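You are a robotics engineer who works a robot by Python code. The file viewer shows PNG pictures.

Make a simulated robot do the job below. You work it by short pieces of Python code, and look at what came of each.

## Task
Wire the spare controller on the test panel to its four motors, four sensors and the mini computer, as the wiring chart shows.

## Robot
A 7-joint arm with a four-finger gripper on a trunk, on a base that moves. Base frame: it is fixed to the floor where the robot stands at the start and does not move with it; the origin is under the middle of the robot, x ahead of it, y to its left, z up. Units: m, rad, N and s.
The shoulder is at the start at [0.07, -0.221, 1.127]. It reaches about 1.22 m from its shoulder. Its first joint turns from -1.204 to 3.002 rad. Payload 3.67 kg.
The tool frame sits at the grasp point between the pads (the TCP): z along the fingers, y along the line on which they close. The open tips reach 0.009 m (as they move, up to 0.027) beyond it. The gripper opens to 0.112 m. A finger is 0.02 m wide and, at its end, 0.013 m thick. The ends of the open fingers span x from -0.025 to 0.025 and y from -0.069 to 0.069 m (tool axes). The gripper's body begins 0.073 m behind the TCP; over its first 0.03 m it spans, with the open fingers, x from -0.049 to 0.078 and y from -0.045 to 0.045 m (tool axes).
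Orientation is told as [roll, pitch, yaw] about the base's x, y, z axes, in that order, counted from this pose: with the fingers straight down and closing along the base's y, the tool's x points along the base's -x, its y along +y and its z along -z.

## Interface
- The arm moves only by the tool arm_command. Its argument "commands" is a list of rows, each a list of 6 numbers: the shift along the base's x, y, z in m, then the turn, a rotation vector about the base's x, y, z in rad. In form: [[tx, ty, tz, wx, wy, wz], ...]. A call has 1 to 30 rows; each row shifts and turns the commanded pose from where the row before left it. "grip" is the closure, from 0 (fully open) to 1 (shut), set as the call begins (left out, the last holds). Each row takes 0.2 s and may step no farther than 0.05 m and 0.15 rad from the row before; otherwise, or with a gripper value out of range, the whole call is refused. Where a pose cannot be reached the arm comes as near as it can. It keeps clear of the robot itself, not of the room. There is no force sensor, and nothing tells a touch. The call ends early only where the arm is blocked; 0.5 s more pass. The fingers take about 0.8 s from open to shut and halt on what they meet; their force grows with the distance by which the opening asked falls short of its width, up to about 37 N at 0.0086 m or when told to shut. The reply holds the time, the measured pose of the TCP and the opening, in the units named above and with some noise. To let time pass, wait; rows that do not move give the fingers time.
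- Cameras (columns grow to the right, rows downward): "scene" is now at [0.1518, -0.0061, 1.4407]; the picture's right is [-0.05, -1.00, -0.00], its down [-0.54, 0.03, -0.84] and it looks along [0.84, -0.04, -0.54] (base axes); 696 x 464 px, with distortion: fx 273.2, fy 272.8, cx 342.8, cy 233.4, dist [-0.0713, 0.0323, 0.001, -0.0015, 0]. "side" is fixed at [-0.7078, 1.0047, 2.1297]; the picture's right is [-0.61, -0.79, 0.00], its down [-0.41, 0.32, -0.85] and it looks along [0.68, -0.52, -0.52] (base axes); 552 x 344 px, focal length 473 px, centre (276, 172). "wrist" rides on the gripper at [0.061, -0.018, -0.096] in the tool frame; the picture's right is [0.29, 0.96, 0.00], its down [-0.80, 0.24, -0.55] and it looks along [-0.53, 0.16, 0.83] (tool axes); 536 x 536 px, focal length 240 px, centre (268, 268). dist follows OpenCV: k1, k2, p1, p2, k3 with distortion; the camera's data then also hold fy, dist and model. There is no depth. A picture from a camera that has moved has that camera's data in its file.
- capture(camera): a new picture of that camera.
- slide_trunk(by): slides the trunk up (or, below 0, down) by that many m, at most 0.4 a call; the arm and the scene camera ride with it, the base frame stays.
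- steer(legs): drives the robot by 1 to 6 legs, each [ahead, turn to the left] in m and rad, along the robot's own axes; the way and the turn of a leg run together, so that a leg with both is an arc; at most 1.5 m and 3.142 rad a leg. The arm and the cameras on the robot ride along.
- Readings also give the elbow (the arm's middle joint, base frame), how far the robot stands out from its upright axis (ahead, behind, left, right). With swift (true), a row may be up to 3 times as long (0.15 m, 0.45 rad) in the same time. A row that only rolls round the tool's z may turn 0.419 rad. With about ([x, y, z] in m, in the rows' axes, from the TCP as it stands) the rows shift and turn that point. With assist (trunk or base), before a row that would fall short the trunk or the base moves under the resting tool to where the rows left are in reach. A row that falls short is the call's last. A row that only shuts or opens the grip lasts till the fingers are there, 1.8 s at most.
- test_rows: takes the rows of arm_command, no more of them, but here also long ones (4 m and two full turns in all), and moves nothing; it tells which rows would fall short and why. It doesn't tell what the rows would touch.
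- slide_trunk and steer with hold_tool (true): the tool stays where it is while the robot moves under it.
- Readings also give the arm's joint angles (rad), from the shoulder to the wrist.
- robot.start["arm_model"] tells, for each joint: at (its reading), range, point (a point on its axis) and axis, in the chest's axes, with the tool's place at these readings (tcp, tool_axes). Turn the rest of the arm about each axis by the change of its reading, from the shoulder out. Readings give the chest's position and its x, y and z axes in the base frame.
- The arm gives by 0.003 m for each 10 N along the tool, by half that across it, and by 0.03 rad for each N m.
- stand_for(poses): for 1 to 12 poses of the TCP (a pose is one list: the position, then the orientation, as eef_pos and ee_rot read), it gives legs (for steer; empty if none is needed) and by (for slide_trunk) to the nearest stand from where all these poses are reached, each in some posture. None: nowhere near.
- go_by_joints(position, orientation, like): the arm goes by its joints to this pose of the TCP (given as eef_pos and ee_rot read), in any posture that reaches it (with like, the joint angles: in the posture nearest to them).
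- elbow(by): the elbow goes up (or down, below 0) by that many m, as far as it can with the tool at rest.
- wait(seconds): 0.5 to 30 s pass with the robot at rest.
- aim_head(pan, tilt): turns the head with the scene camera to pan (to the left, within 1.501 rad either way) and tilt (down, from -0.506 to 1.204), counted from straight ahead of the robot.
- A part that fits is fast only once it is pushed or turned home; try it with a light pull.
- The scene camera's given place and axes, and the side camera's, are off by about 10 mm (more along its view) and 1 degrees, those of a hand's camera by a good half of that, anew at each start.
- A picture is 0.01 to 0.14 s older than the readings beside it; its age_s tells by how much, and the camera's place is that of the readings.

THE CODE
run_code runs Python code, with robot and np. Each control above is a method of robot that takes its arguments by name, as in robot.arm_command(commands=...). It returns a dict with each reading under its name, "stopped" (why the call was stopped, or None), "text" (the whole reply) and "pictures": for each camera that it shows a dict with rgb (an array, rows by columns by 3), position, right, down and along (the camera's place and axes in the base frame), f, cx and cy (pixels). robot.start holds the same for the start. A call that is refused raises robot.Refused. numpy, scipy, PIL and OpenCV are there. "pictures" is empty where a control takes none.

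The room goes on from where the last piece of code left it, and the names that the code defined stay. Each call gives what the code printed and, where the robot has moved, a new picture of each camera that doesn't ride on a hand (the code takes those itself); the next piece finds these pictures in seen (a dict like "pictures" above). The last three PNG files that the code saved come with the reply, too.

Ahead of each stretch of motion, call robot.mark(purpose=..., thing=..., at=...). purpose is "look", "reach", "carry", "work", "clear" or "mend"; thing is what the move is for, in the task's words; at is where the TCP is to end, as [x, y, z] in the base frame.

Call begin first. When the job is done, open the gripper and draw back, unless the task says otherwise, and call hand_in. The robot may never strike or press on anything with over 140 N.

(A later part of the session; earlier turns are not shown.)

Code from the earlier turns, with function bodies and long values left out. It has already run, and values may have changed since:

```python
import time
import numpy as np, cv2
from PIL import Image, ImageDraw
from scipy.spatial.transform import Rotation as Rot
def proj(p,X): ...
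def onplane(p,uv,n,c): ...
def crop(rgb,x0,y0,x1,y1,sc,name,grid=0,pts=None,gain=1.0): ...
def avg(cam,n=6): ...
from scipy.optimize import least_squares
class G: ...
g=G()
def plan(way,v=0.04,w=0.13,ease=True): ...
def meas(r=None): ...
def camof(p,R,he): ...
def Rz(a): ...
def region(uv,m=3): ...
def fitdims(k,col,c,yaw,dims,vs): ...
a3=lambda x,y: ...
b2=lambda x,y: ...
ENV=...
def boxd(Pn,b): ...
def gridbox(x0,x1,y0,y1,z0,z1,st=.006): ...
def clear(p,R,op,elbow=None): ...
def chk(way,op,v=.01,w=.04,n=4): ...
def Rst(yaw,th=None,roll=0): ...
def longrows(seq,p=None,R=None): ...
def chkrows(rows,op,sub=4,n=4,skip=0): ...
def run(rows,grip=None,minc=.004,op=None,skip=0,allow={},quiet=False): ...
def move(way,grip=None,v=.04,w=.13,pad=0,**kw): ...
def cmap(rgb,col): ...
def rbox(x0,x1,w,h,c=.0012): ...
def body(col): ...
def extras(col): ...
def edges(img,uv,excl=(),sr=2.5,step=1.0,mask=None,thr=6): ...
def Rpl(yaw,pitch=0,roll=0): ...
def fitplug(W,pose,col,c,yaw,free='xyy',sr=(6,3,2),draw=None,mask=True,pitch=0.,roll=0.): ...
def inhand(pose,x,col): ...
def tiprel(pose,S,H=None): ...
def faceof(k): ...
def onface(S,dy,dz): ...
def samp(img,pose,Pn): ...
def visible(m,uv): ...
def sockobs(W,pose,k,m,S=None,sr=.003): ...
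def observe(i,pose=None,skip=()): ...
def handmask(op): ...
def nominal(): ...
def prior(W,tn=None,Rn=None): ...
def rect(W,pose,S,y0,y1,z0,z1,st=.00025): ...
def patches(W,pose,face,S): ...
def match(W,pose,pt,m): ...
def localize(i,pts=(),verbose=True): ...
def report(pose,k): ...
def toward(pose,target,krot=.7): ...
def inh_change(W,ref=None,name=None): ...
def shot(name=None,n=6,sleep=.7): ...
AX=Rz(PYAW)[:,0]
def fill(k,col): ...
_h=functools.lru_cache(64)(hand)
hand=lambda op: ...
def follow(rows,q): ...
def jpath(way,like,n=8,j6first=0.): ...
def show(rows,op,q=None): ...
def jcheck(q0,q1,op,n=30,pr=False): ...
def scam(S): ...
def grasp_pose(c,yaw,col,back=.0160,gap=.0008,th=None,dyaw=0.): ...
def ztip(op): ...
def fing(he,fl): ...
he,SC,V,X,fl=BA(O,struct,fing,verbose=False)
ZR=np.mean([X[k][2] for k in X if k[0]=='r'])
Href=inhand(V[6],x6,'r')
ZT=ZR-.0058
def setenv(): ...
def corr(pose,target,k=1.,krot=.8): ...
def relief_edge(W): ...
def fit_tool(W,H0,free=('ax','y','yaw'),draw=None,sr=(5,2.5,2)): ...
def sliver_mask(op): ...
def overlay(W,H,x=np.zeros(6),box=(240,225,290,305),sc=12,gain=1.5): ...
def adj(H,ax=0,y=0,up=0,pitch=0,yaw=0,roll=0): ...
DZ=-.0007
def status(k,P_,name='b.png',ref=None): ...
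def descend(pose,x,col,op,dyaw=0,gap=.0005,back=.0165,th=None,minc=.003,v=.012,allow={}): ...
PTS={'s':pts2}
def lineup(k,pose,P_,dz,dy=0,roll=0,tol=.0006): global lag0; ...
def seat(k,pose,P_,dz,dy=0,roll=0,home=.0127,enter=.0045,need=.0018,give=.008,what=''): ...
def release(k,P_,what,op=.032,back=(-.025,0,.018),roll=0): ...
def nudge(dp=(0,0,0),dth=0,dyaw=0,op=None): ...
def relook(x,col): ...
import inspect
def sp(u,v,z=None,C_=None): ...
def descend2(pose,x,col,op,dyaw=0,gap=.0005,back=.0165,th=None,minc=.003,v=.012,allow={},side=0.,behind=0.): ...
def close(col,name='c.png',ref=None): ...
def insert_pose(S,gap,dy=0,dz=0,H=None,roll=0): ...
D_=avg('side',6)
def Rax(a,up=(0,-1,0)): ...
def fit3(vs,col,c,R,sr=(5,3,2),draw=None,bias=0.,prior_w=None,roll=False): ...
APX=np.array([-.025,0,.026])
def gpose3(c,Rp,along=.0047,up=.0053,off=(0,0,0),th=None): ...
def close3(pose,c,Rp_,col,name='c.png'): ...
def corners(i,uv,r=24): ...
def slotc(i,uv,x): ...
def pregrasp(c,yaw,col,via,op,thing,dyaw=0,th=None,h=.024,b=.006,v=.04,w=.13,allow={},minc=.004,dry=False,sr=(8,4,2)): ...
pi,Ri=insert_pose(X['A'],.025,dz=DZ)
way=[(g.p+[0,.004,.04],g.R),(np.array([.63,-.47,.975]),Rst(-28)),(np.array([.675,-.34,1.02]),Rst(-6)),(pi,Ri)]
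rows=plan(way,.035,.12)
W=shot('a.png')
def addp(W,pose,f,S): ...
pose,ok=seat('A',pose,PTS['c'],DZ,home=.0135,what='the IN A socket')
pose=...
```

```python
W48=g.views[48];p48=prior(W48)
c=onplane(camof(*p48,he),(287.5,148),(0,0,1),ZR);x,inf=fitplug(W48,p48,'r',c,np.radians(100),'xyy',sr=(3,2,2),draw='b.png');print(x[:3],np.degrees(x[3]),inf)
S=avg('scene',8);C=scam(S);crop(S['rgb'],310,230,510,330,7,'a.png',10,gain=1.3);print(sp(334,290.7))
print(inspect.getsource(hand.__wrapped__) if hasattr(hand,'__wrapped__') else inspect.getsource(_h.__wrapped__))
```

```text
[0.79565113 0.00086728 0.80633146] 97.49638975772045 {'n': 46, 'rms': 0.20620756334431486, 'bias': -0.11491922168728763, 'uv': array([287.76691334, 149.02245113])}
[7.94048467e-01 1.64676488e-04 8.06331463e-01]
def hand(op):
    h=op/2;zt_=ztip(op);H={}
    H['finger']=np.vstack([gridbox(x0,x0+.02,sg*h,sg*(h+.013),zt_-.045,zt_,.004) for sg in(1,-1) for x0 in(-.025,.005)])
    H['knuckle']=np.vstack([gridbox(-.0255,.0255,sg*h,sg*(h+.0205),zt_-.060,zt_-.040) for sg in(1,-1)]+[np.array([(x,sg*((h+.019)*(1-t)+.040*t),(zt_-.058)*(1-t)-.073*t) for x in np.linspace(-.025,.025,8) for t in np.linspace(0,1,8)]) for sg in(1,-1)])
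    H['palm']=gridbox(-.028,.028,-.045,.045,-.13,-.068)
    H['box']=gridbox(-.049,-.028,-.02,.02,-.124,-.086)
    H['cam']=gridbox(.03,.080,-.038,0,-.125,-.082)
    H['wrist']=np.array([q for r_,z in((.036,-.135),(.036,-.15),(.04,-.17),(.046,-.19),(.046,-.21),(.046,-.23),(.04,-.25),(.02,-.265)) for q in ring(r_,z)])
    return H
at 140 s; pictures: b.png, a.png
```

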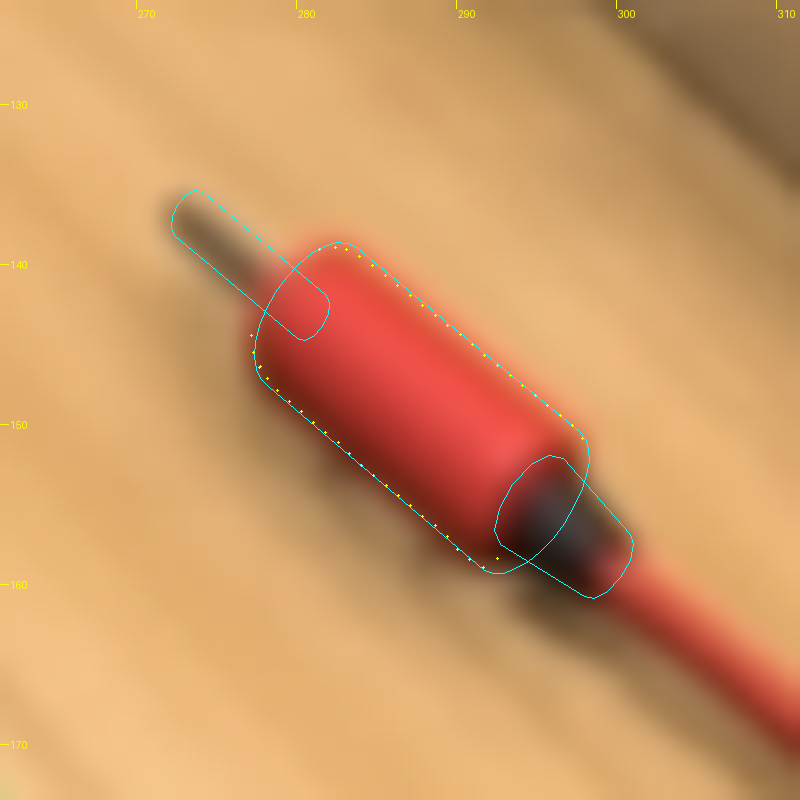

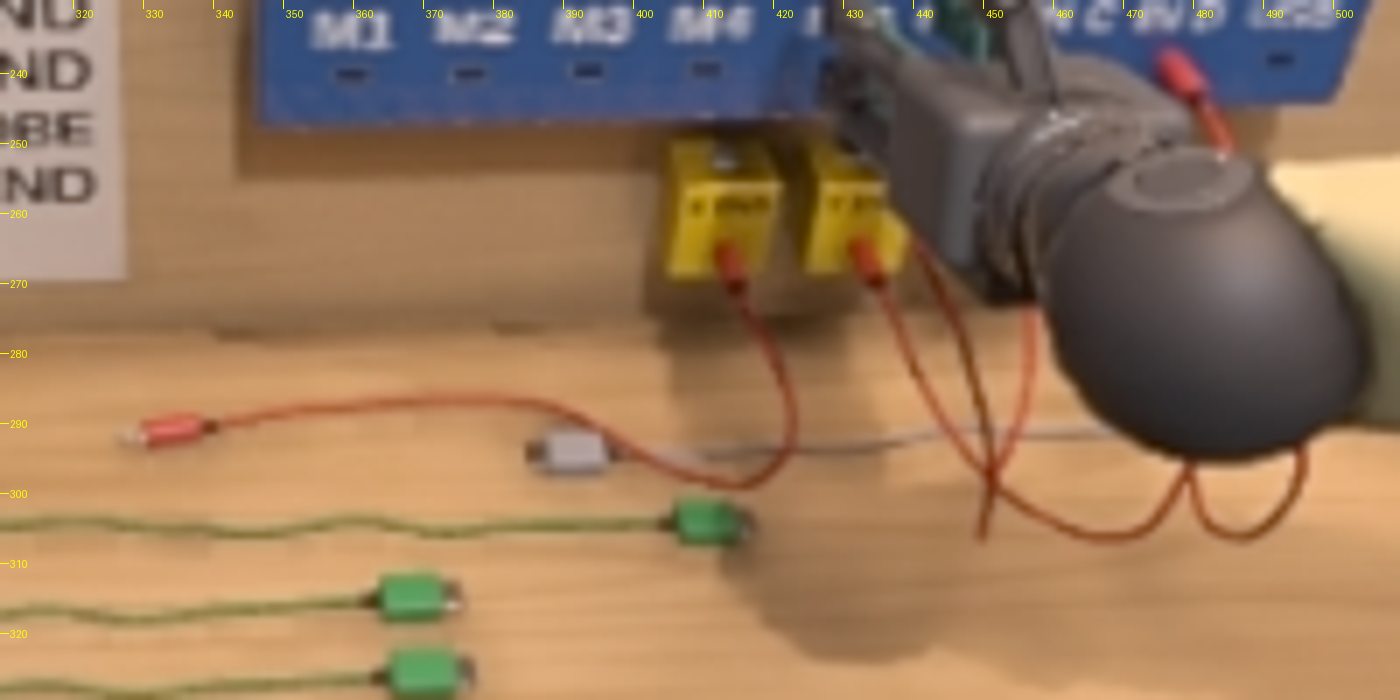

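```python
from scipy.interpolate import CubicSpline
def curve(P,n=30): P=np.array(P,float);s=np.r_[0,np.cumsum(np.linalg.norm(np.diff(P,axis=0),axis=1))];return CubicSpline(s,P)(np.linspace(0,s[-1],n))
LA=curve([(.785,-.2894,.982),(.76,-.29,.975),(.725,-.295,.945),(.70,-.305,.90),(.69,-.315,.85),(.705,-.335,.815),(.745,-.365,.84),(.795,-.382,.877)])
LX=curve([(.795,-.2545,.877),(.765,-.257,.865),(.742,-.25,.84),(.745,-.22,.815),(.78,-.195,.81)])
print(np.round([proj(C,p) for p in LA[::4]]).reshape(-1,2).tolist(),np.round([proj(C,p) for p in LX[::5]]).reshape(-1,2).tolist())
def elbow_of(q):
    m=robot.start['arm_model'];P=np.array(m['point'],float);A=np.array(m['axis'],float);e=P[3].copy()
    for j in(2,1,0): e=P[j]+Rot.from_rotvec(A[j]/np.linalg.norm(A[j])*(q[j]-m['at'][j])).apply(e-P[j])
    return e+g.last['chest position']
print(elbow_of(np.array(g.last['joint angles'])),g.last['elbow'])
def armdist(p,R,el,L,op=.024):
    w=p+R@[0,0,-.2215];d=(el-w)/np.linalg.norm(el-w);F=w+np.outer(np.arange(0,.3,.01),d);Hn=np.vstack(list(hand(op).values()))@R.T+p
    return round(1e3*min(np.linalg.norm(F[:,None]-L[None],axis=2).min()-.045,np.linalg.norm(Hn[:,None]-L[None],axis=2).min()))
c=np.array([.795,.0005,ZR]);yaw=np.radians(97.5);q0=np.array(g.last['joint angles'])
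for cc,yw,dyaw,th in [(c,yaw,-14,73),(c,yaw,-22,73),(c,yaw,-18,66),(c,yaw,-15,62),(c,yaw,-18,62),(c,yaw,-16,55),(np.array([.79,.06,ZR]),np.radians(78),0,73),(np.array([.79,.06,ZR]),np.radians(86),0,73)]:
    pg,Rg=grasp_pose(cc,yw,'r',back=.010,gap=.0005,dyaw=dyaw,th=th)
    rows=plan([(np.array([.69,-.15,1.0]),Rst(35)),(pg,Rg)]);q=follow(rows,q0)[-1];el=elbow_of(q[:7])
    print(dyaw,th,'A',armdist(pg,Rg,el,LA),'X',armdist(pg,Rg,el,LX),[(round(d*1e3),a,b_) for d,a,b_ in clear(pg,Rg,.024,el) if b_ not in('loops',)][1:5],el.round(2))
```

```text
[[434.0, 246.0], [438.0, 260.0], [441.0, 277.0], [443.0, 293.0], [444.0, 305.0], [448.0, 304.0], [454.0, 288.0], [456.0, 272.0]] [[416.0, 272.0], [418.0, 279.0], [418.0, 288.0], [414.0, 295.0], [407.0, 298.0], [399.0, 296.0]]
[ 0.30765218 -0.65586388  1.28795436] [0.307, -0.6536, 1.286]
-14 73 A -35 X -6 [(0, 'finger', 'table'), (3, 'wrist', 'plugXE'), (10, 'box', 'table'), (12, 'knuckle', 'table')] [ 0.45 -0.56  1.02]
-22 73 A -15 X 11 [(10, 'box', 'table'), (12, 'knuckle', 'table'), (17, 'wrist', 'plugXE'), (18, 'box', 'ouL')] [ 0.44 -0.57  1.02]
-18 66 A -13 X 26 [(16, 'knuckle', 'table'), (21, 'finger', 'cab'), (22, 'wrist', 'plugXE'), (23, 'forearm', 'plugXE')] [ 0.47 -0.56  1.09]
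-15 62 A -7 X 38 [(9, 'wrist', 'ctrl'), (9, 'forearm', 'ctrl'), (19, 'knuckle', 'table'), (21, 'finger', 'cab')] [ 0.48 -0.54  1.13]
-18 62 A -1 X 42 [(18, 'wrist', 'ctrl'), (19, 'knuckle', 'table'), (19, 'forearm', 'ctrl'), (21, 'finger', 'cab')] [ 0.48 -0.54  1.13]
-16 55 A 23 X 69 [(5, 'wrist', 'ctrl'), (8, 'forearm', 'ctrl'), (21, 'finger', 'cab'), (21, 'palm', 'ctrl')] [ 0.5  -0.51  1.19]
0 73 A 11 X 41 [(10, 'box', 'table'), (12, 'knuckle', 'table'), (21, 'finger', 'cab'), (25, 'palm', 'table')] [ 0.47 -0.54  1.01]
0 73 A -7 X 26 [(10, 'box', 'table'), (12, 'knuckle', 'table'), (21, 'finger', 'cab'), (25, 'palm', 'table')] [ 0.48 -0.53  1.02]
at 140 s; pictures: none, as the robot has not moved
```

```python
from scipy.optimize import minimize
def rod(a,da,b,db,L=.37,ell=.06,n=24,init=None,floor=None):
    """a,b: relief ends; da,db: directions in which the lead leaves them"""
    floor=ZT+.0017 if floor is None else floor
    a,b,da,db=map(lambda v:np.array(v,float),(a,b,da,db));ds=L/n
    if init is None:
        t=np.linspace(0,1,n+1)[:,None];P=(1-t)**3*a+3*t*(1-t)**2*(a+da*.15+[0,0,-.08])+3*t*t*(1-t)*(b+db*.15+[0,0,-.08])+t**3*b
    else: P=curve(init,n+1)
    def full(x): return np.vstack([a-da*ds,a,x.reshape(-1,3)*ds,b,b-db*ds])
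    def res(x):
        Q=full(x);e=np.diff(Q,axis=0);l=np.linalg.norm(e,axis=1);t=e/l[:,None];k=np.diff(t,axis=0);k[0]*=1.414;k[-1]*=1.414
        return np.r_[k.ravel()*np.sqrt(ell**3/ds),(l[1:-1]-ds)*60,np.sqrt(2*ds*(Q[2:-2,2]+5)),np.minimum(Q[2:-2,2]-floor,0)*20]*100
    z=least_squares(res,P[1:-1].ravel()/ds,max_nfev=300);return full(z.x)[1:-1]
def rel(k): return X[k]-AX*.033
def drawrods(rods,name='a.png'):
    im1=crop(S['rgb'],380,220,520,330,6,None,10,gain=1.3);im2=crop(D_['rgb'],260,140,340,213,9,None,10,gain=1.3)
    for im,cam,o,sc in((im1,C,(380,220),6),(im2,D_,(260,140),9)):
        d=ImageDraw.Draw(im)
        for P in rods:
            for p in P: u=(np.ravel(proj(cam,p))-o+.5)*sc;d.ellipse([u[0]-1.5,u[1]-1.5,u[0]+1.5,u[1]+1.5],fill=(0,255,255))
    h=min(im1.size[1],im2.size[1]);Image.fromarray(np.hstack([np.array(im1)[:h],np.array(im2)[:h]])).save(name)
D_=avg('side',6)
t0=time.time();RODS={k:rod(rel(k),-AX,rel(s_),-AX) for k,s_ in(('A','ZE'),('C','PR'),('D','YE'))};print(time.time()-t0)
drawrods(RODS.values());print(RODS['A'][::3].round(3))
```

```text
0.326859712600708
[[ 0.788 -0.289  0.982]
 [ 0.752 -0.284  0.955]
 [ 0.735 -0.277  0.912]
 [ 0.724 -0.274  0.868]
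 [ 0.716 -0.288  0.825]
 [ 0.718 -0.326  0.802]
 [ 0.733 -0.365  0.818]
 [ 0.757 -0.381  0.854]
 [ 0.796 -0.382  0.877]]
at 140 s; pictures: a.png
```

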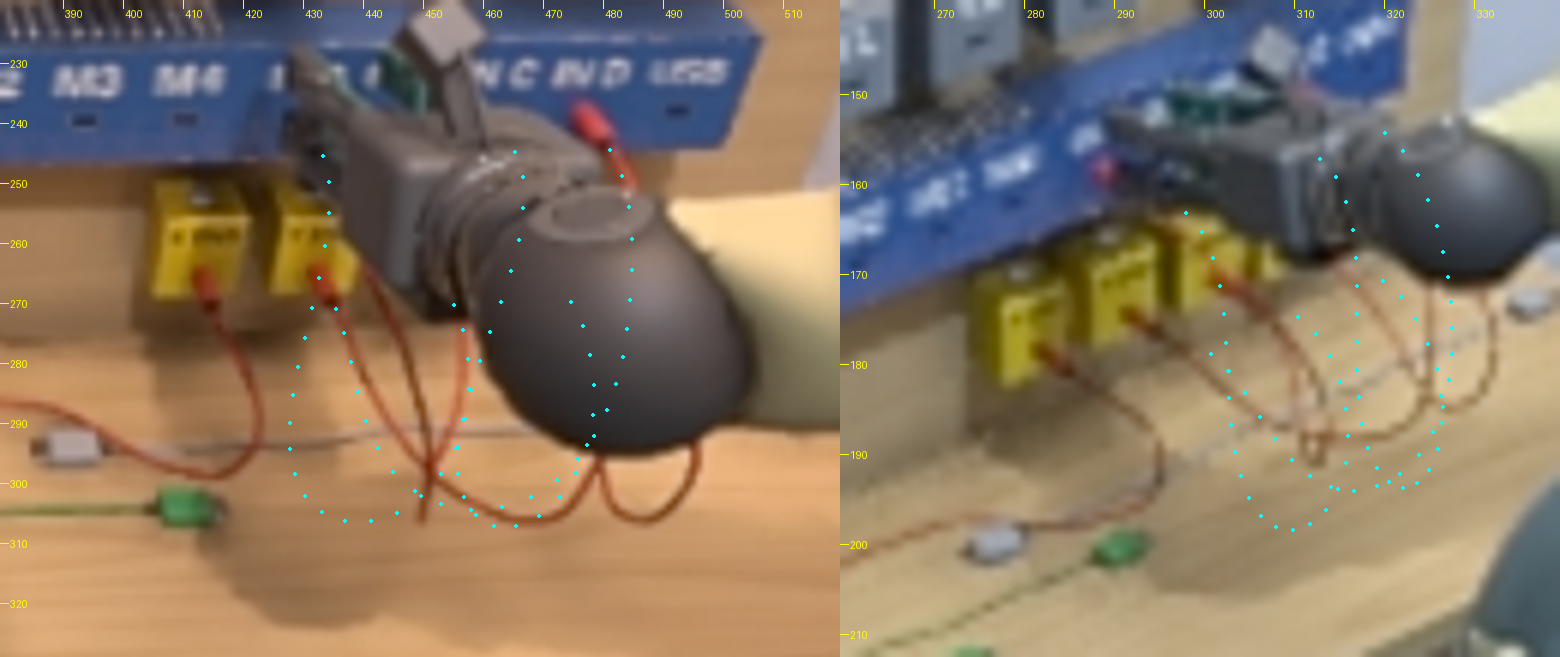

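```python
ENV['loops']=(.685,.80,-.48,-.30,.80,.962)
via=[(g.p+[-.06,.03,.005],Rst(8,71)),(np.array([.735,-.10,.965]),Rst(48,65))]
pregrasp(c,yaw,'r',via,.026,'',dyaw=-18,th=60,dry=True,h=.02)
```

```text
at grasp [(np.float64(0.4), 'finger', 'table'), (np.float64(1.2), 'forearm', 'loops'), (np.float64(15.2), 'wrist', 'ctrl'), (np.float64(16.3), 'forearm', 'ctrl'), (np.float64(19.9), 'knuckle', 'table')]
13 every row is in reach [(('palm', 'ctrl'), 7, 13), (('wrist', 'ctrl'), 10, 13), (('forearm', 'loops'), 12, 13)]
[[ 2.29  1.07  0.65  2.34  0.16  1.    1.89  0.  ]
 [ 2.32  1.07  0.63  2.37  0.16  0.7   1.78  0.  ]
 [ 2.16  0.94  0.74  2.22  0.03  0.36  1.78  0.  ]
 [ 1.94  0.84  0.88  2.   -0.09 -0.03  1.71  0.  ]
 [ 1.76  0.7   0.98  1.72 -0.13 -0.38  1.57  0.  ]]
at 140 s; pictures: scene, side
```

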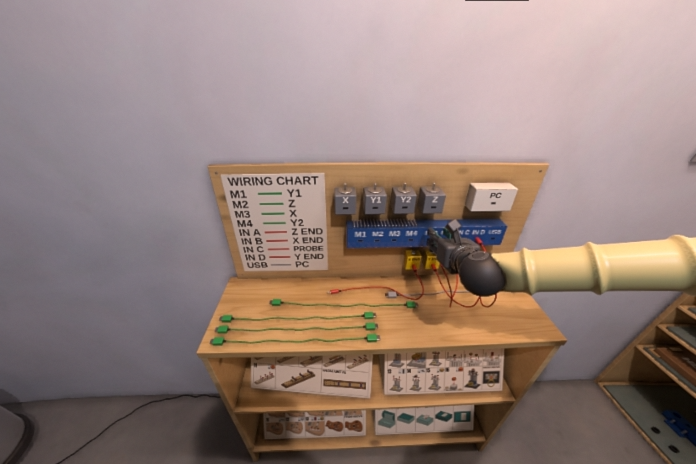

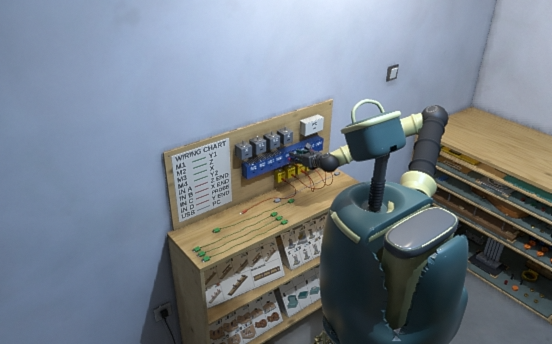

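```python
pose,x=pregrasp(c,yaw,'r',via,.027,'free plug of the X END lead',dyaw=-21,th=61,h=.016,minc=.006)
S=avg('scene',8);C=scam(S);crop(S['rgb'],380,220,520,330,8,'c.png',10,gain=1.3)
```

```text
at grasp [(np.float64(-1.1), 'forearm', 'loops'), (np.float64(0.4), 'finger', 'table'), (np.float64(19.3), 'knuckle', 'table'), (np.float64(20.9), 'finger', 'cab'), (np.float64(25.0), 'wrist', 'ctrl')]
clear [('forearm/loops', 6.6, 12), ('palm/ctrl', 15.0, 12), ('finger/plugA', 15.6, 1)] rows 12
t 143.7 pos [ 0.7949 -0.0206  0.8486] err [-0.4 -0.3 -2.9] rot [-0.5  -0.49  0.86] open 0.0272 ('q', [1.745, 0.717, 0.993, 1.742, -0.143, -0.33, 1.583], 'el', [0.4799, -0.5401, 1.1776], 'ch', [-0.0004, -0.0001, 1.1253])
view 80 nu 1 diff [7.7, 5.9, 1.3, 9.7]
[ 7.93935126e-01 -4.85989477e-04  8.06331463e-01] 98.6 {'n': 47, 'rms': 0.1465164511680015, 'bias': 0.06614807748243834, 'uv': array([251.51474326, 261.74315429])}
at 144 s; pictures: scene, side, a.png, b.png, c.png
```

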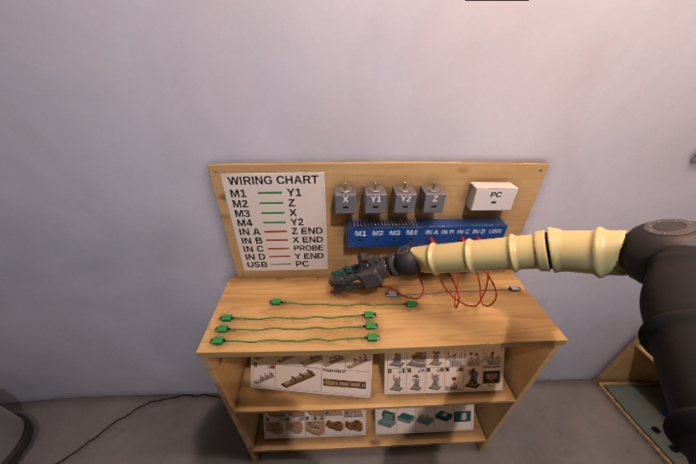

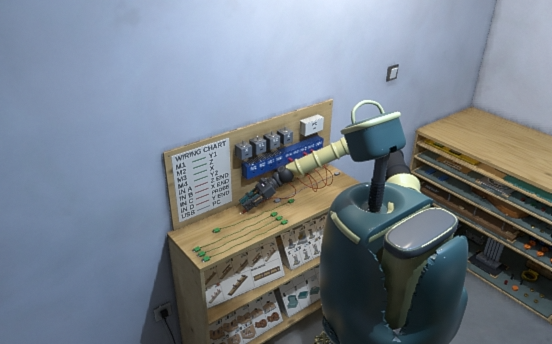

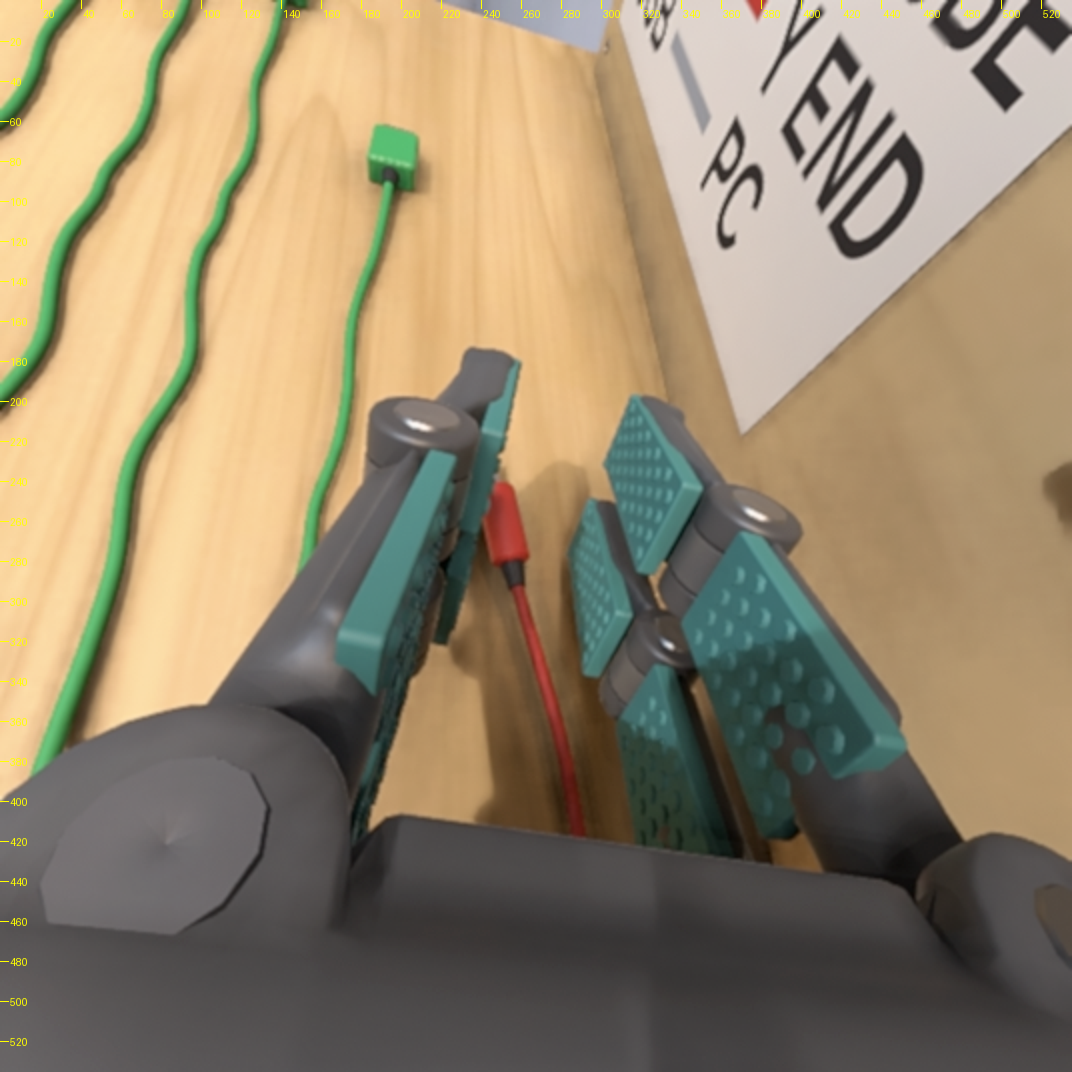

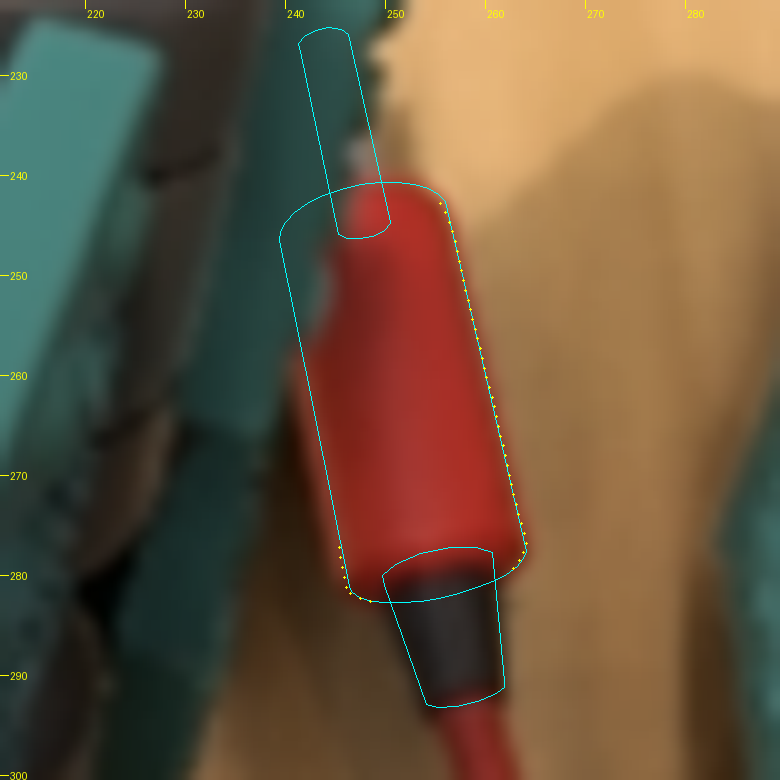

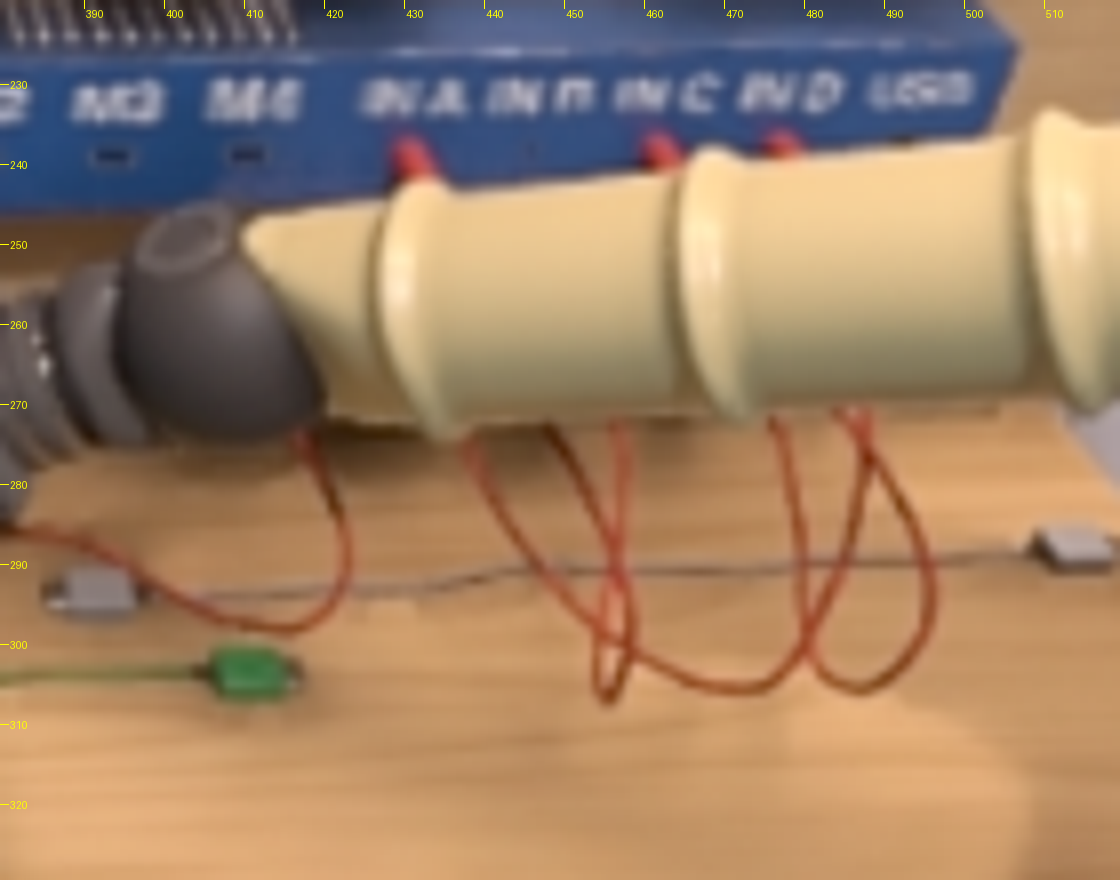

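```python
pose,xg,d,dy_=descend2(pose,x,'r',.027,back=.0135,dyaw=-22,th=61,allow={('forearm','loops'):-.02})
if abs(d[1])<.004 and d[2]>.003:
    r=run(np.zeros((1,6)),grip=1,minc=-.02,quiet=True);W=shot();crop(W['rgb'],220,210,310,320,9,'c.png',10,gain=1.5)
```

```text
clear [('forearm/loops', -3.3, 2), ('finger/table', 2.6, 2), ('palm/ctrl', 18.4, 1)] rows 2
t 144.7 pos [ 0.7929 -0.0121  0.8363] err [-1.1 -0.2 -1.6] rot [-0.99 -0.72  0.89] open 0.0272 ('q', [1.723, 0.705, 1.0, 1.74, -0.138, -0.304, 1.573], 'el', [0.4851, -0.5339, 1.1696], 'ch', [-0.0007, -0.0, 1.1253])
view 81 nu 1 diff [4.7, 1.4, 2.5, 1.5]
pose-target [-0.   0.4  1. ] [-0.51 -0.33  0.17]
centre from apex (along, side, up) mm [1.41 1.89 4.39] dyaw 21.5 free z 2.84 n 76 rms 0.34
t 145.2 pos [ 0.7931 -0.0124  0.8362] err [-0.9 -0.5 -1.7] rot [-0.94 -0.24  0.82] open 0.0123 
view 82 nu 1 diff [1.4, 1.0, 1.2, 3.6]
at 145 s; pictures: scene, side, b.png, c.png
```

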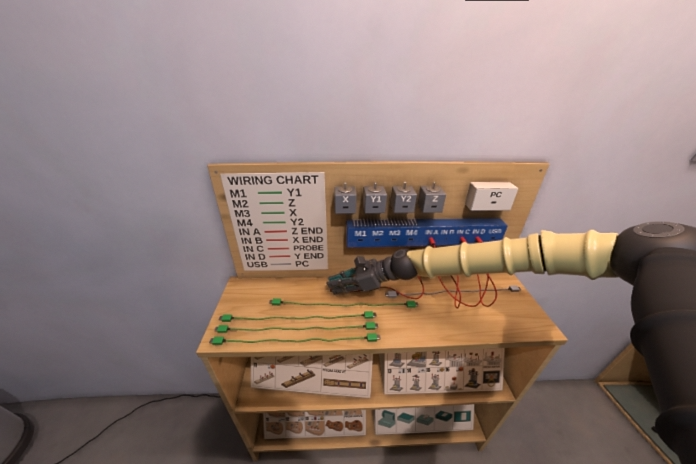

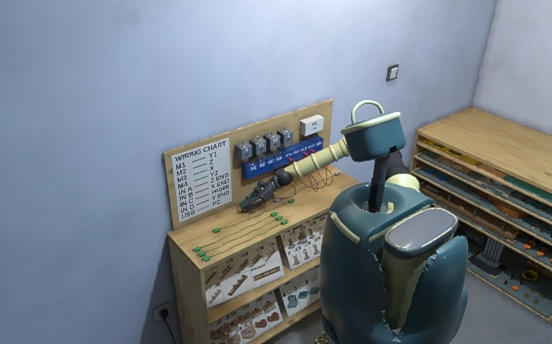

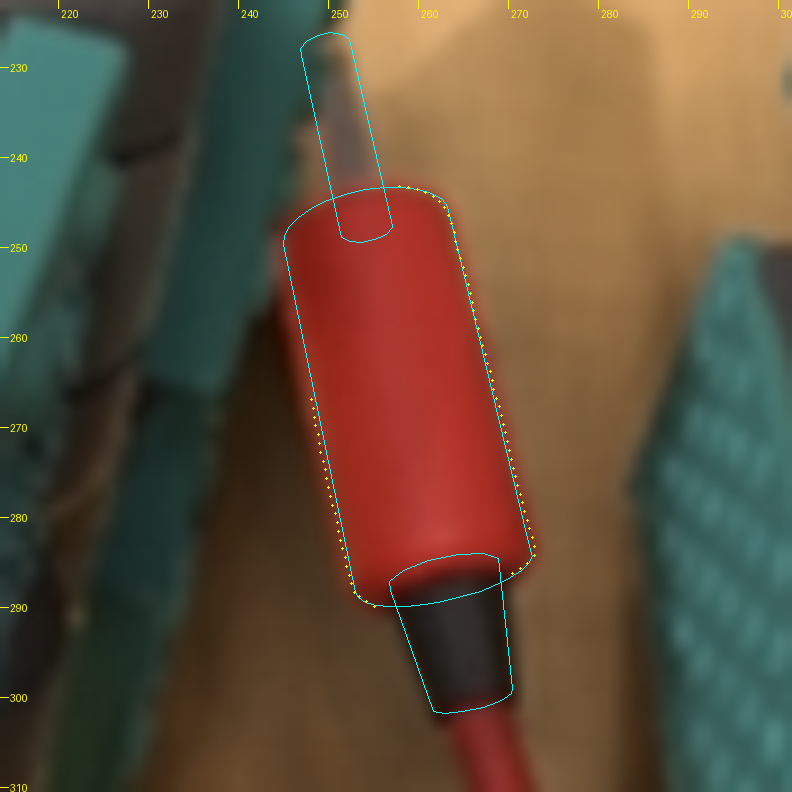

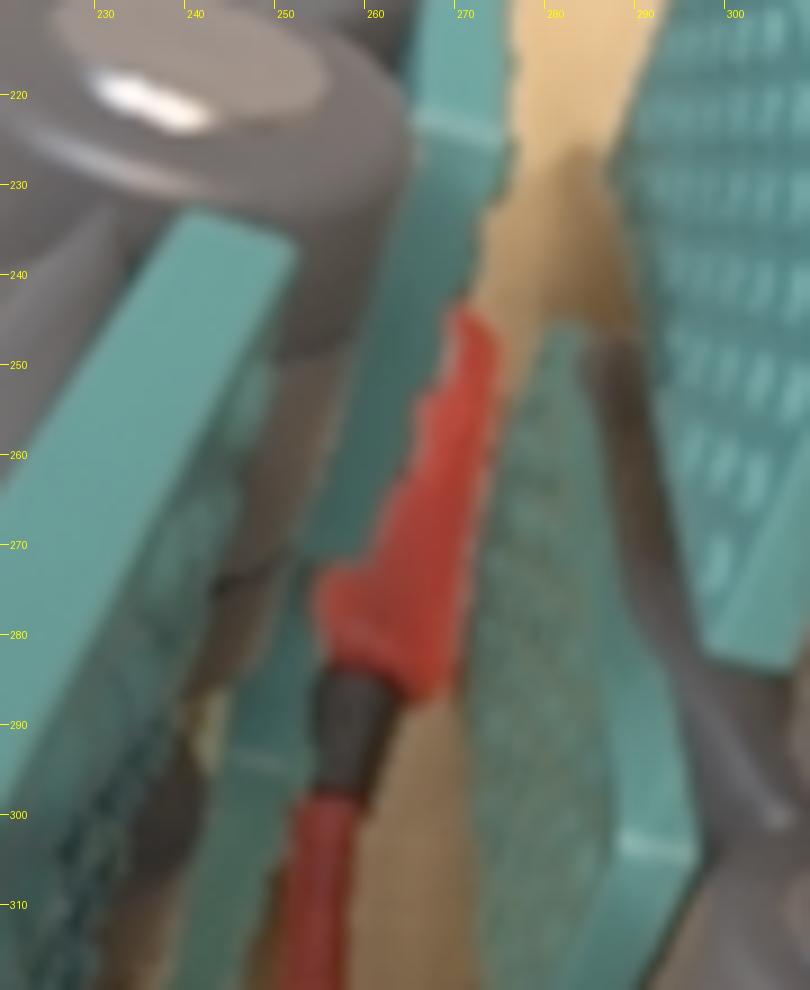

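```python
pose=prior(g.views[-1]);A0=pose[0]+pose[1]@APX;print(A0)
dp=np.array([.004,.055,0])
robot.mark(purpose='carry',thing='free plug of the X END lead, drawn clear of the loops',at=(g.p+dp).tolist())
r=move([nudge(dp*.3+[0,0,.004],0,-1),nudge(dp*.7+[0,0,.004],0,-2),nudge(dp,0,-3)],v=.018,allow={('forearm','loops'):-.02,('finger','table'):-.001},quiet=True)
pose=meas();A1=pose[0]+pose[1]@APX;yw=np.arctan2(pose[1][1,2],pose[1][0,2]);print(A1,np.degrees(yw))
cN=np.r_[(A1+Rz(yw)@[.0015,0,0])[:2],ZR]
t=nudge(Rz(yw)@[-.003,0,.0003-(A1[2]-ZT-.0008)*.5],12,0);print(np.degrees(np.arccos(-t[1][2,2])))
robot.mark(purpose='reach',thing='free plug of the X END lead, steep grip',at=t[0].tolist())
r=run(np.r_[np.zeros((1,6)),plan([t],w=.08)],grip=1-.021/.112,allow={('forearm','loops'):-.02,('finger','table'):-.001})
pose,xg,d,dy_=relook(np.r_[cN,yw,0,0],'r')
```

```text
[ 0.79561466 -0.00162279  0.80210282]
t 146.6 pos [0.7972 0.0414 0.8383] err [-0.3 -1.9  0.4] rot [-0.82 -0.38  0.94] open 0.0123 
[0.80019851 0.0513494  0.8037599 ] 73.77172084539237
73.30058835749286
clear [('forearm/loops', -3.0, 5), ('finger/table', 1.8, 5), ('box/table', 11.1, 5)] rows 5
t 148.2 pos [0.7935 0.034  0.8329] err [-1.1  0.2 -1.1] rot [-0.95 -0.33  0.63] open 0.0208 ('q', [1.438, 0.73, 1.306, 1.737, -0.093, -0.225, 1.422], 'el', [0.4752, -0.5417, 1.0598], 'ch', [-0.0005, -0.0002, 1.1253])
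view 83 nu 1 diff [4.9, 5.1, 2.9, 9.5]
centre from apex (along, side, up) mm [ 5.27 -2.32  5.44] dyaw 8.3 free z 1.18 n 44 rms 0.24 tilt 72.5
at 148 s; pictures: scene, side, b.png
```

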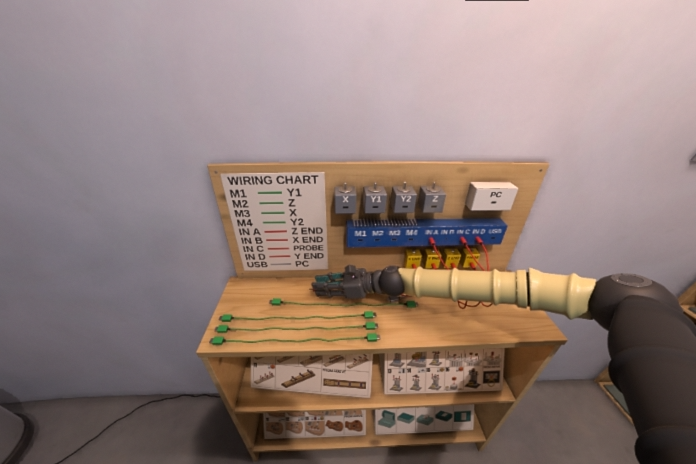

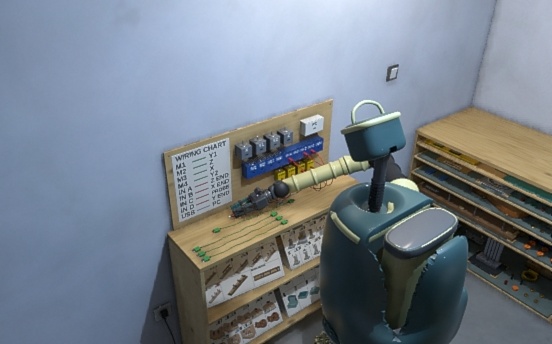

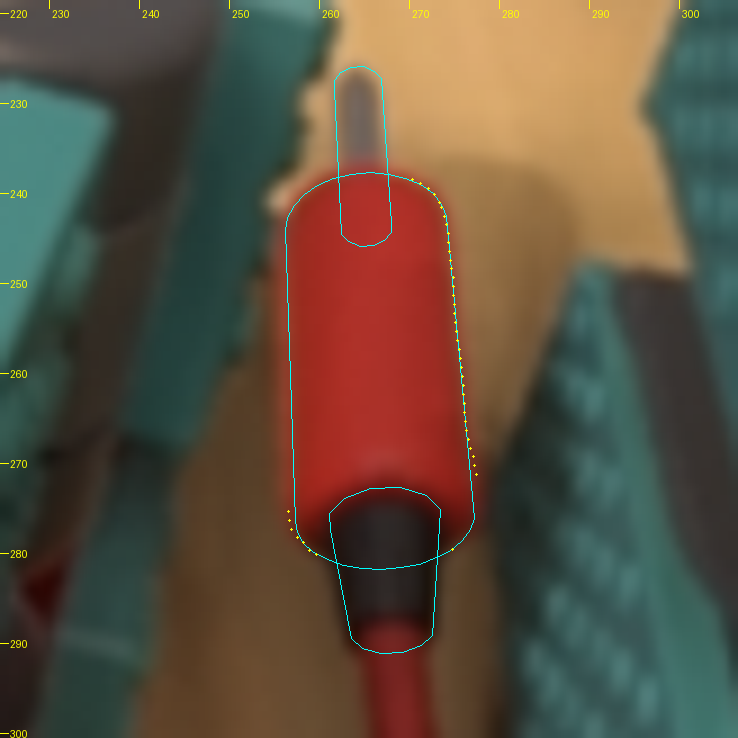

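```python
r=move([nudge(Rz(xg[3])@[.0004,-.0018,0],.3,6)],w=.08,allow={('forearm','loops'):-.03,('finger','table'):-.001},quiet=True)
pose,xg,d,dy_=relook(xg,'r')
ENV['loops']=(.69,.80,-.48,-.325,.80,.962)
if .0038<d[0]<.0058 and d[2]>.0044: close('r')
```

```text
t 149.1 pos [0.7971 0.0338 0.8329] err [-1.1  0.5 -1. ] rot [-0.58 -0.75  0.74] open 0.0208 
view 84 nu 1 diff [8.5, 19.7, 11.0, 7.2]
centre from apex (along, side, up) mm [ 4.87 -0.17  5.44] dyaw 2.8 free z -0.26 n 44 rms 0.06 tilt 73.2
Traceback (most recent call last):
  File "code107", line 4, in <module>
    if .0038<d[0]<.0058 and d[2]>.0044: close('r')
                                        ~~~~~^^^^^
  File "code78", line 3, in close
    r=run(np.zeros((1,6)),grip=1,minc=-.006,quiet=True)
  File "code18", line 19, in run
    if v[0]<allow.get(k,minc): raise RuntimeError(f'too near {k} {v}')
                               ^^^^^^^^^^^^^^^^^^^^^^^^^^^^^^^^^^^^^^^
RuntimeError: too near ('forearm', 'loops') (-0.0066160049769961385, 1)
at 149 s; pictures: scene, side, b.png
```

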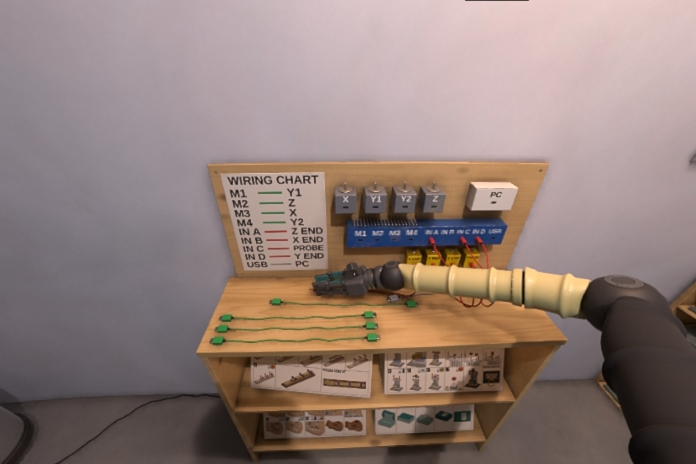

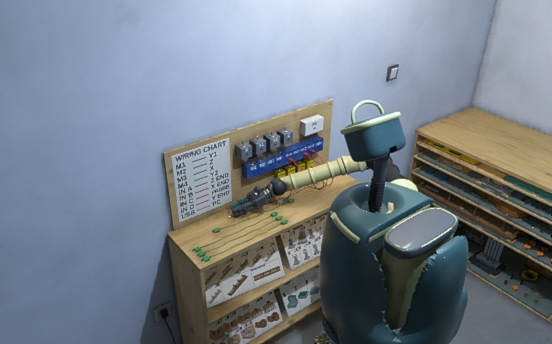

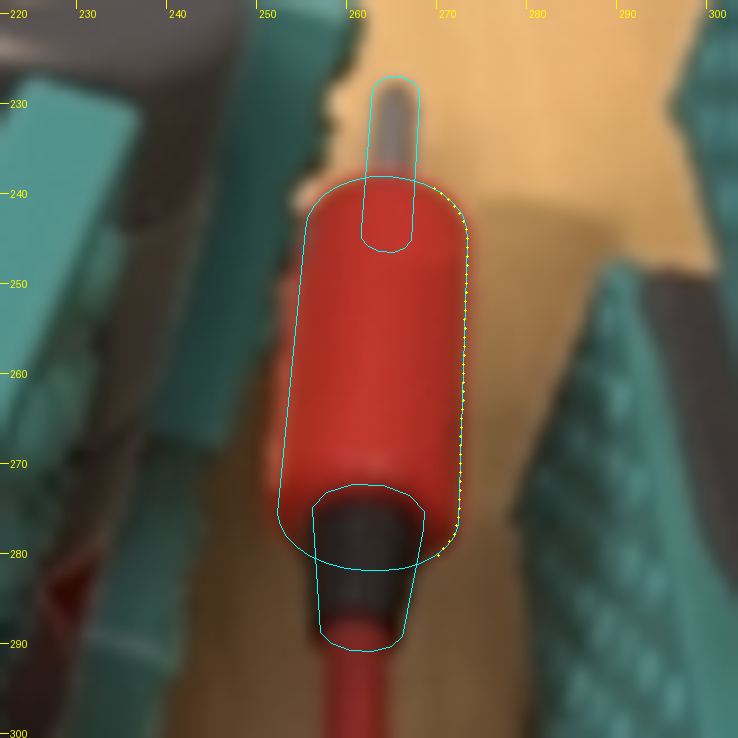

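```python
def close(col,name='c.png'):
    i,pose,xg=g.pre
    r=run(np.zeros((1,6)),grip=1,minc=-1,quiet=True)
    W=shot();p2=prior(W);dz=(p2[0][2]-pose[0][2])/2
    yw=np.arctan2(pose[1][1,2],pose[1][0,2])
    g.H=inhand((pose[0]+[0,0,dz],pose[1]),np.r_[xg[:3],yw,0,0],col);print('dz of second reading',round(dz*2e3,2),'H vs ref',(g.H['R'].T@(g.H['c']-Href['c'])*1e3).round(2))
    g.ref=W
    if col=='r': Image.fromarray(np.hstack([overlay(g.views[7],Href),overlay(W,g.H)])).save(name)
    else: Image.fromarray(np.hstack([overlay(g.views[i],g.H,box=BOXG,sc=9),overlay(W,g.H,box=BOXG,sc=9)])).save(name)
BOXG=(230,215,300,305)
close('r')
g.pitch=-.5
pi,Ri=insert_pose(X['B'],.025,dz=DZ)
way=[(g.p+[-.012,0,.035],Rst(70)),(np.array([.735,-.06,.96]),Rst(42)),(np.array([.705,-.22,1.025]),Rst(14)),(pi+[-.025,.02,.012],Rst(2)),(pi,Ri)]
rows=plan(way,.04,.13);show(rows,.012,np.array(g.last['joint angles']))
```

```text
t 149.6 pos [0.7974 0.0333 0.8329] err [-0.8 -0.  -1. ] rot [-0.46 -0.75  0.67] open 0.0119 
view 85 nu 1 diff [0.8, 0.8, 6.2, 3.3]
dz of second reading -0.02 H vs ref [-0.06  0.   -0.12]
14 every row is in reach [(('forearm', 'loops'), -4, 1), (('finger', 'table'), 6, 1), (('finger', 'loops'), 14, 14)]
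[[ 1.44  0.74  1.32  1.74 -0.12 -0.25  1.46  0.  ]
 [ 1.61  0.88  1.24  2.08 -0.01  0.28  1.53  0.  ]
 [ 1.72  1.05  1.22  2.3   0.12  0.66  1.54  0.  ]
 [ 1.8   1.21  1.22  2.4   0.21  0.92  1.54  0.  ]
 [ 1.79  1.31  1.2   2.33  0.19  0.98  1.56  0.  ]]
at 150 s; pictures: scene, side, c.png
```

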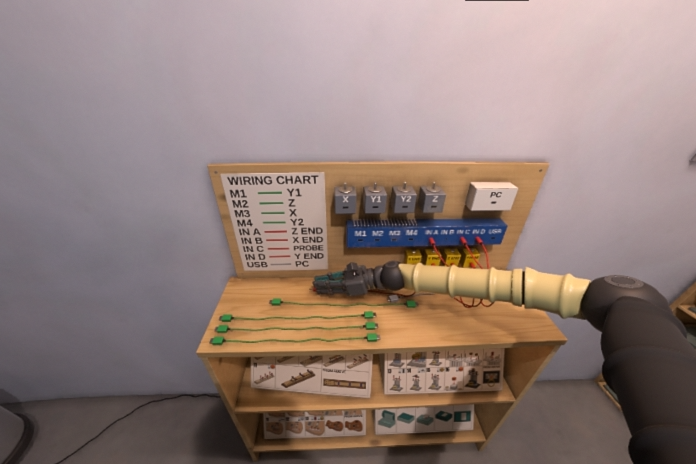

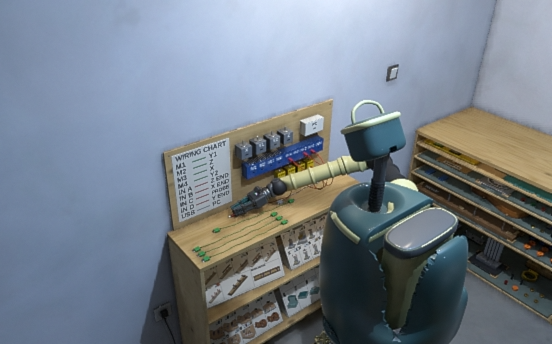

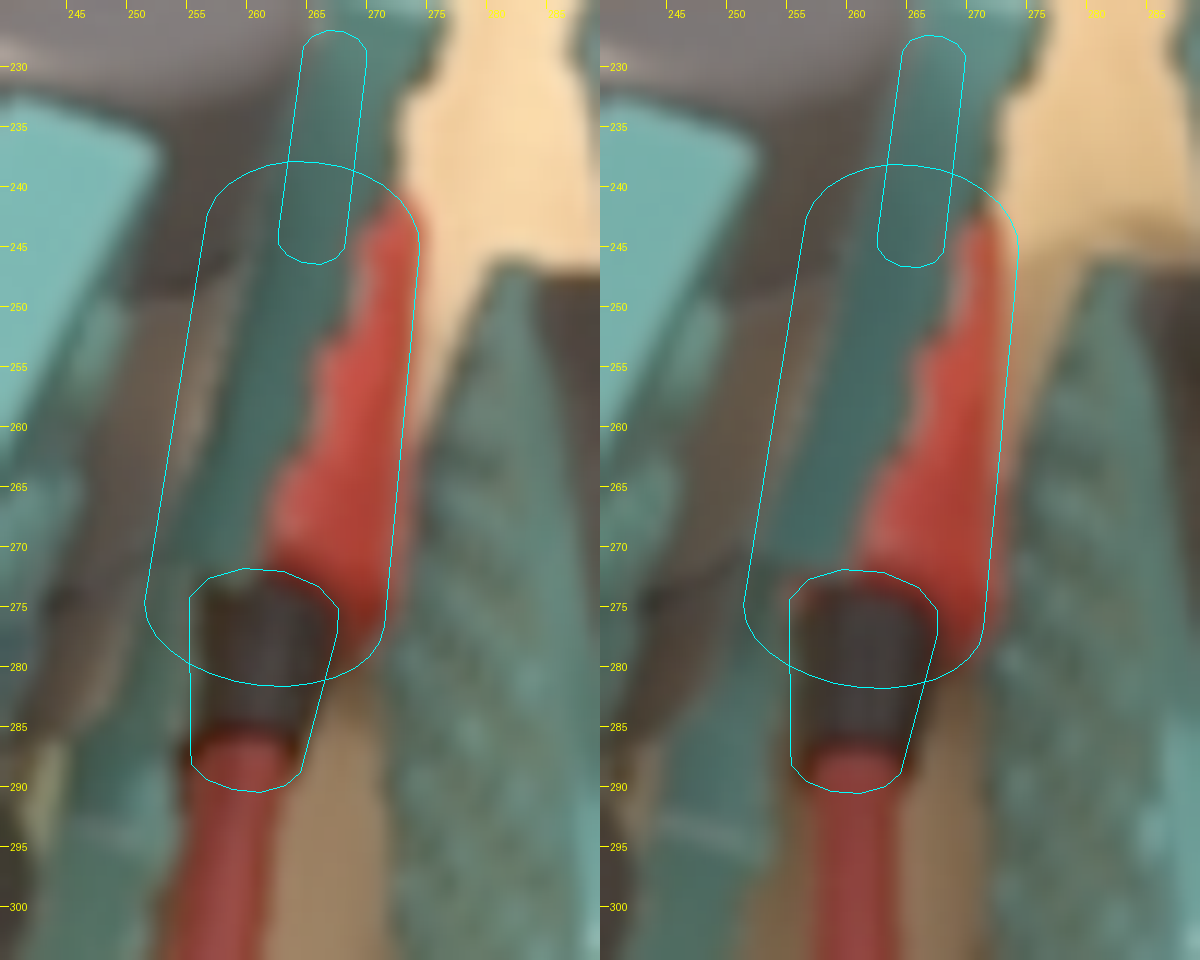

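```python
H0=g.H;g.H=adj(H0,ax=-.4,up=-.2,y=.35,yaw=2.5)
pi,Ri=insert_pose(X['B'],.025,dz=DZ)
way=[(g.p+[-.012,0,.035],Rst(70)),(np.array([.735,-.06,.96]),Rst(42)),(np.array([.705,-.22,1.025]),Rst(12)),(pi+[-.025,.02,.012],Rst(0)),(pi,Ri)]
robot.mark(purpose='carry',thing='plug of the X END lead to IN B',at=insert_pose(X['B'],.003)[0].tolist())
r=move(way,allow={('forearm','loops'):-.01})
W=shot('a.png');pose=localize(len(g.views)-1,PTS['c']+PTS['s']);report(pose,'B')
Image.fromarray(np.hstack([overlay(g.views[64],Href),overlay(W,g.H)])).save('b.png')
```

```text
clear [('forearm/loops', -3.8, 1), ('finger/table', 6.3, 1), ('finger/loops', 13.7, 14)] rows 14
t 152.9 pos [ 0.7444 -0.3353  1.0066] err [-2.7  1.2 -0.3] rot [-0.67  0.34  0.77] open 0.0119 ('q', [1.887, 1.264, 1.093, 2.299, 0.182, 1.025, 1.609], 'el', [0.2546, -0.7077, 1.1672], 'ch', [0.0014, -0.0007, 1.1224])
view 86 nu 1 diff [4.2, 4.7, 2.4, 5.2]
loc ['M4', 'USB'] 12 patches; shift [ 0.23  0.11 -0.51] [ 0.04 -0.01  0.13] rms px 0.08
tip vs B mm [-27.15   1.59  -2.03] deg [-0.64 -0.13  0.84]
at 153 s; pictures: scene, side, a.png, b.png
```

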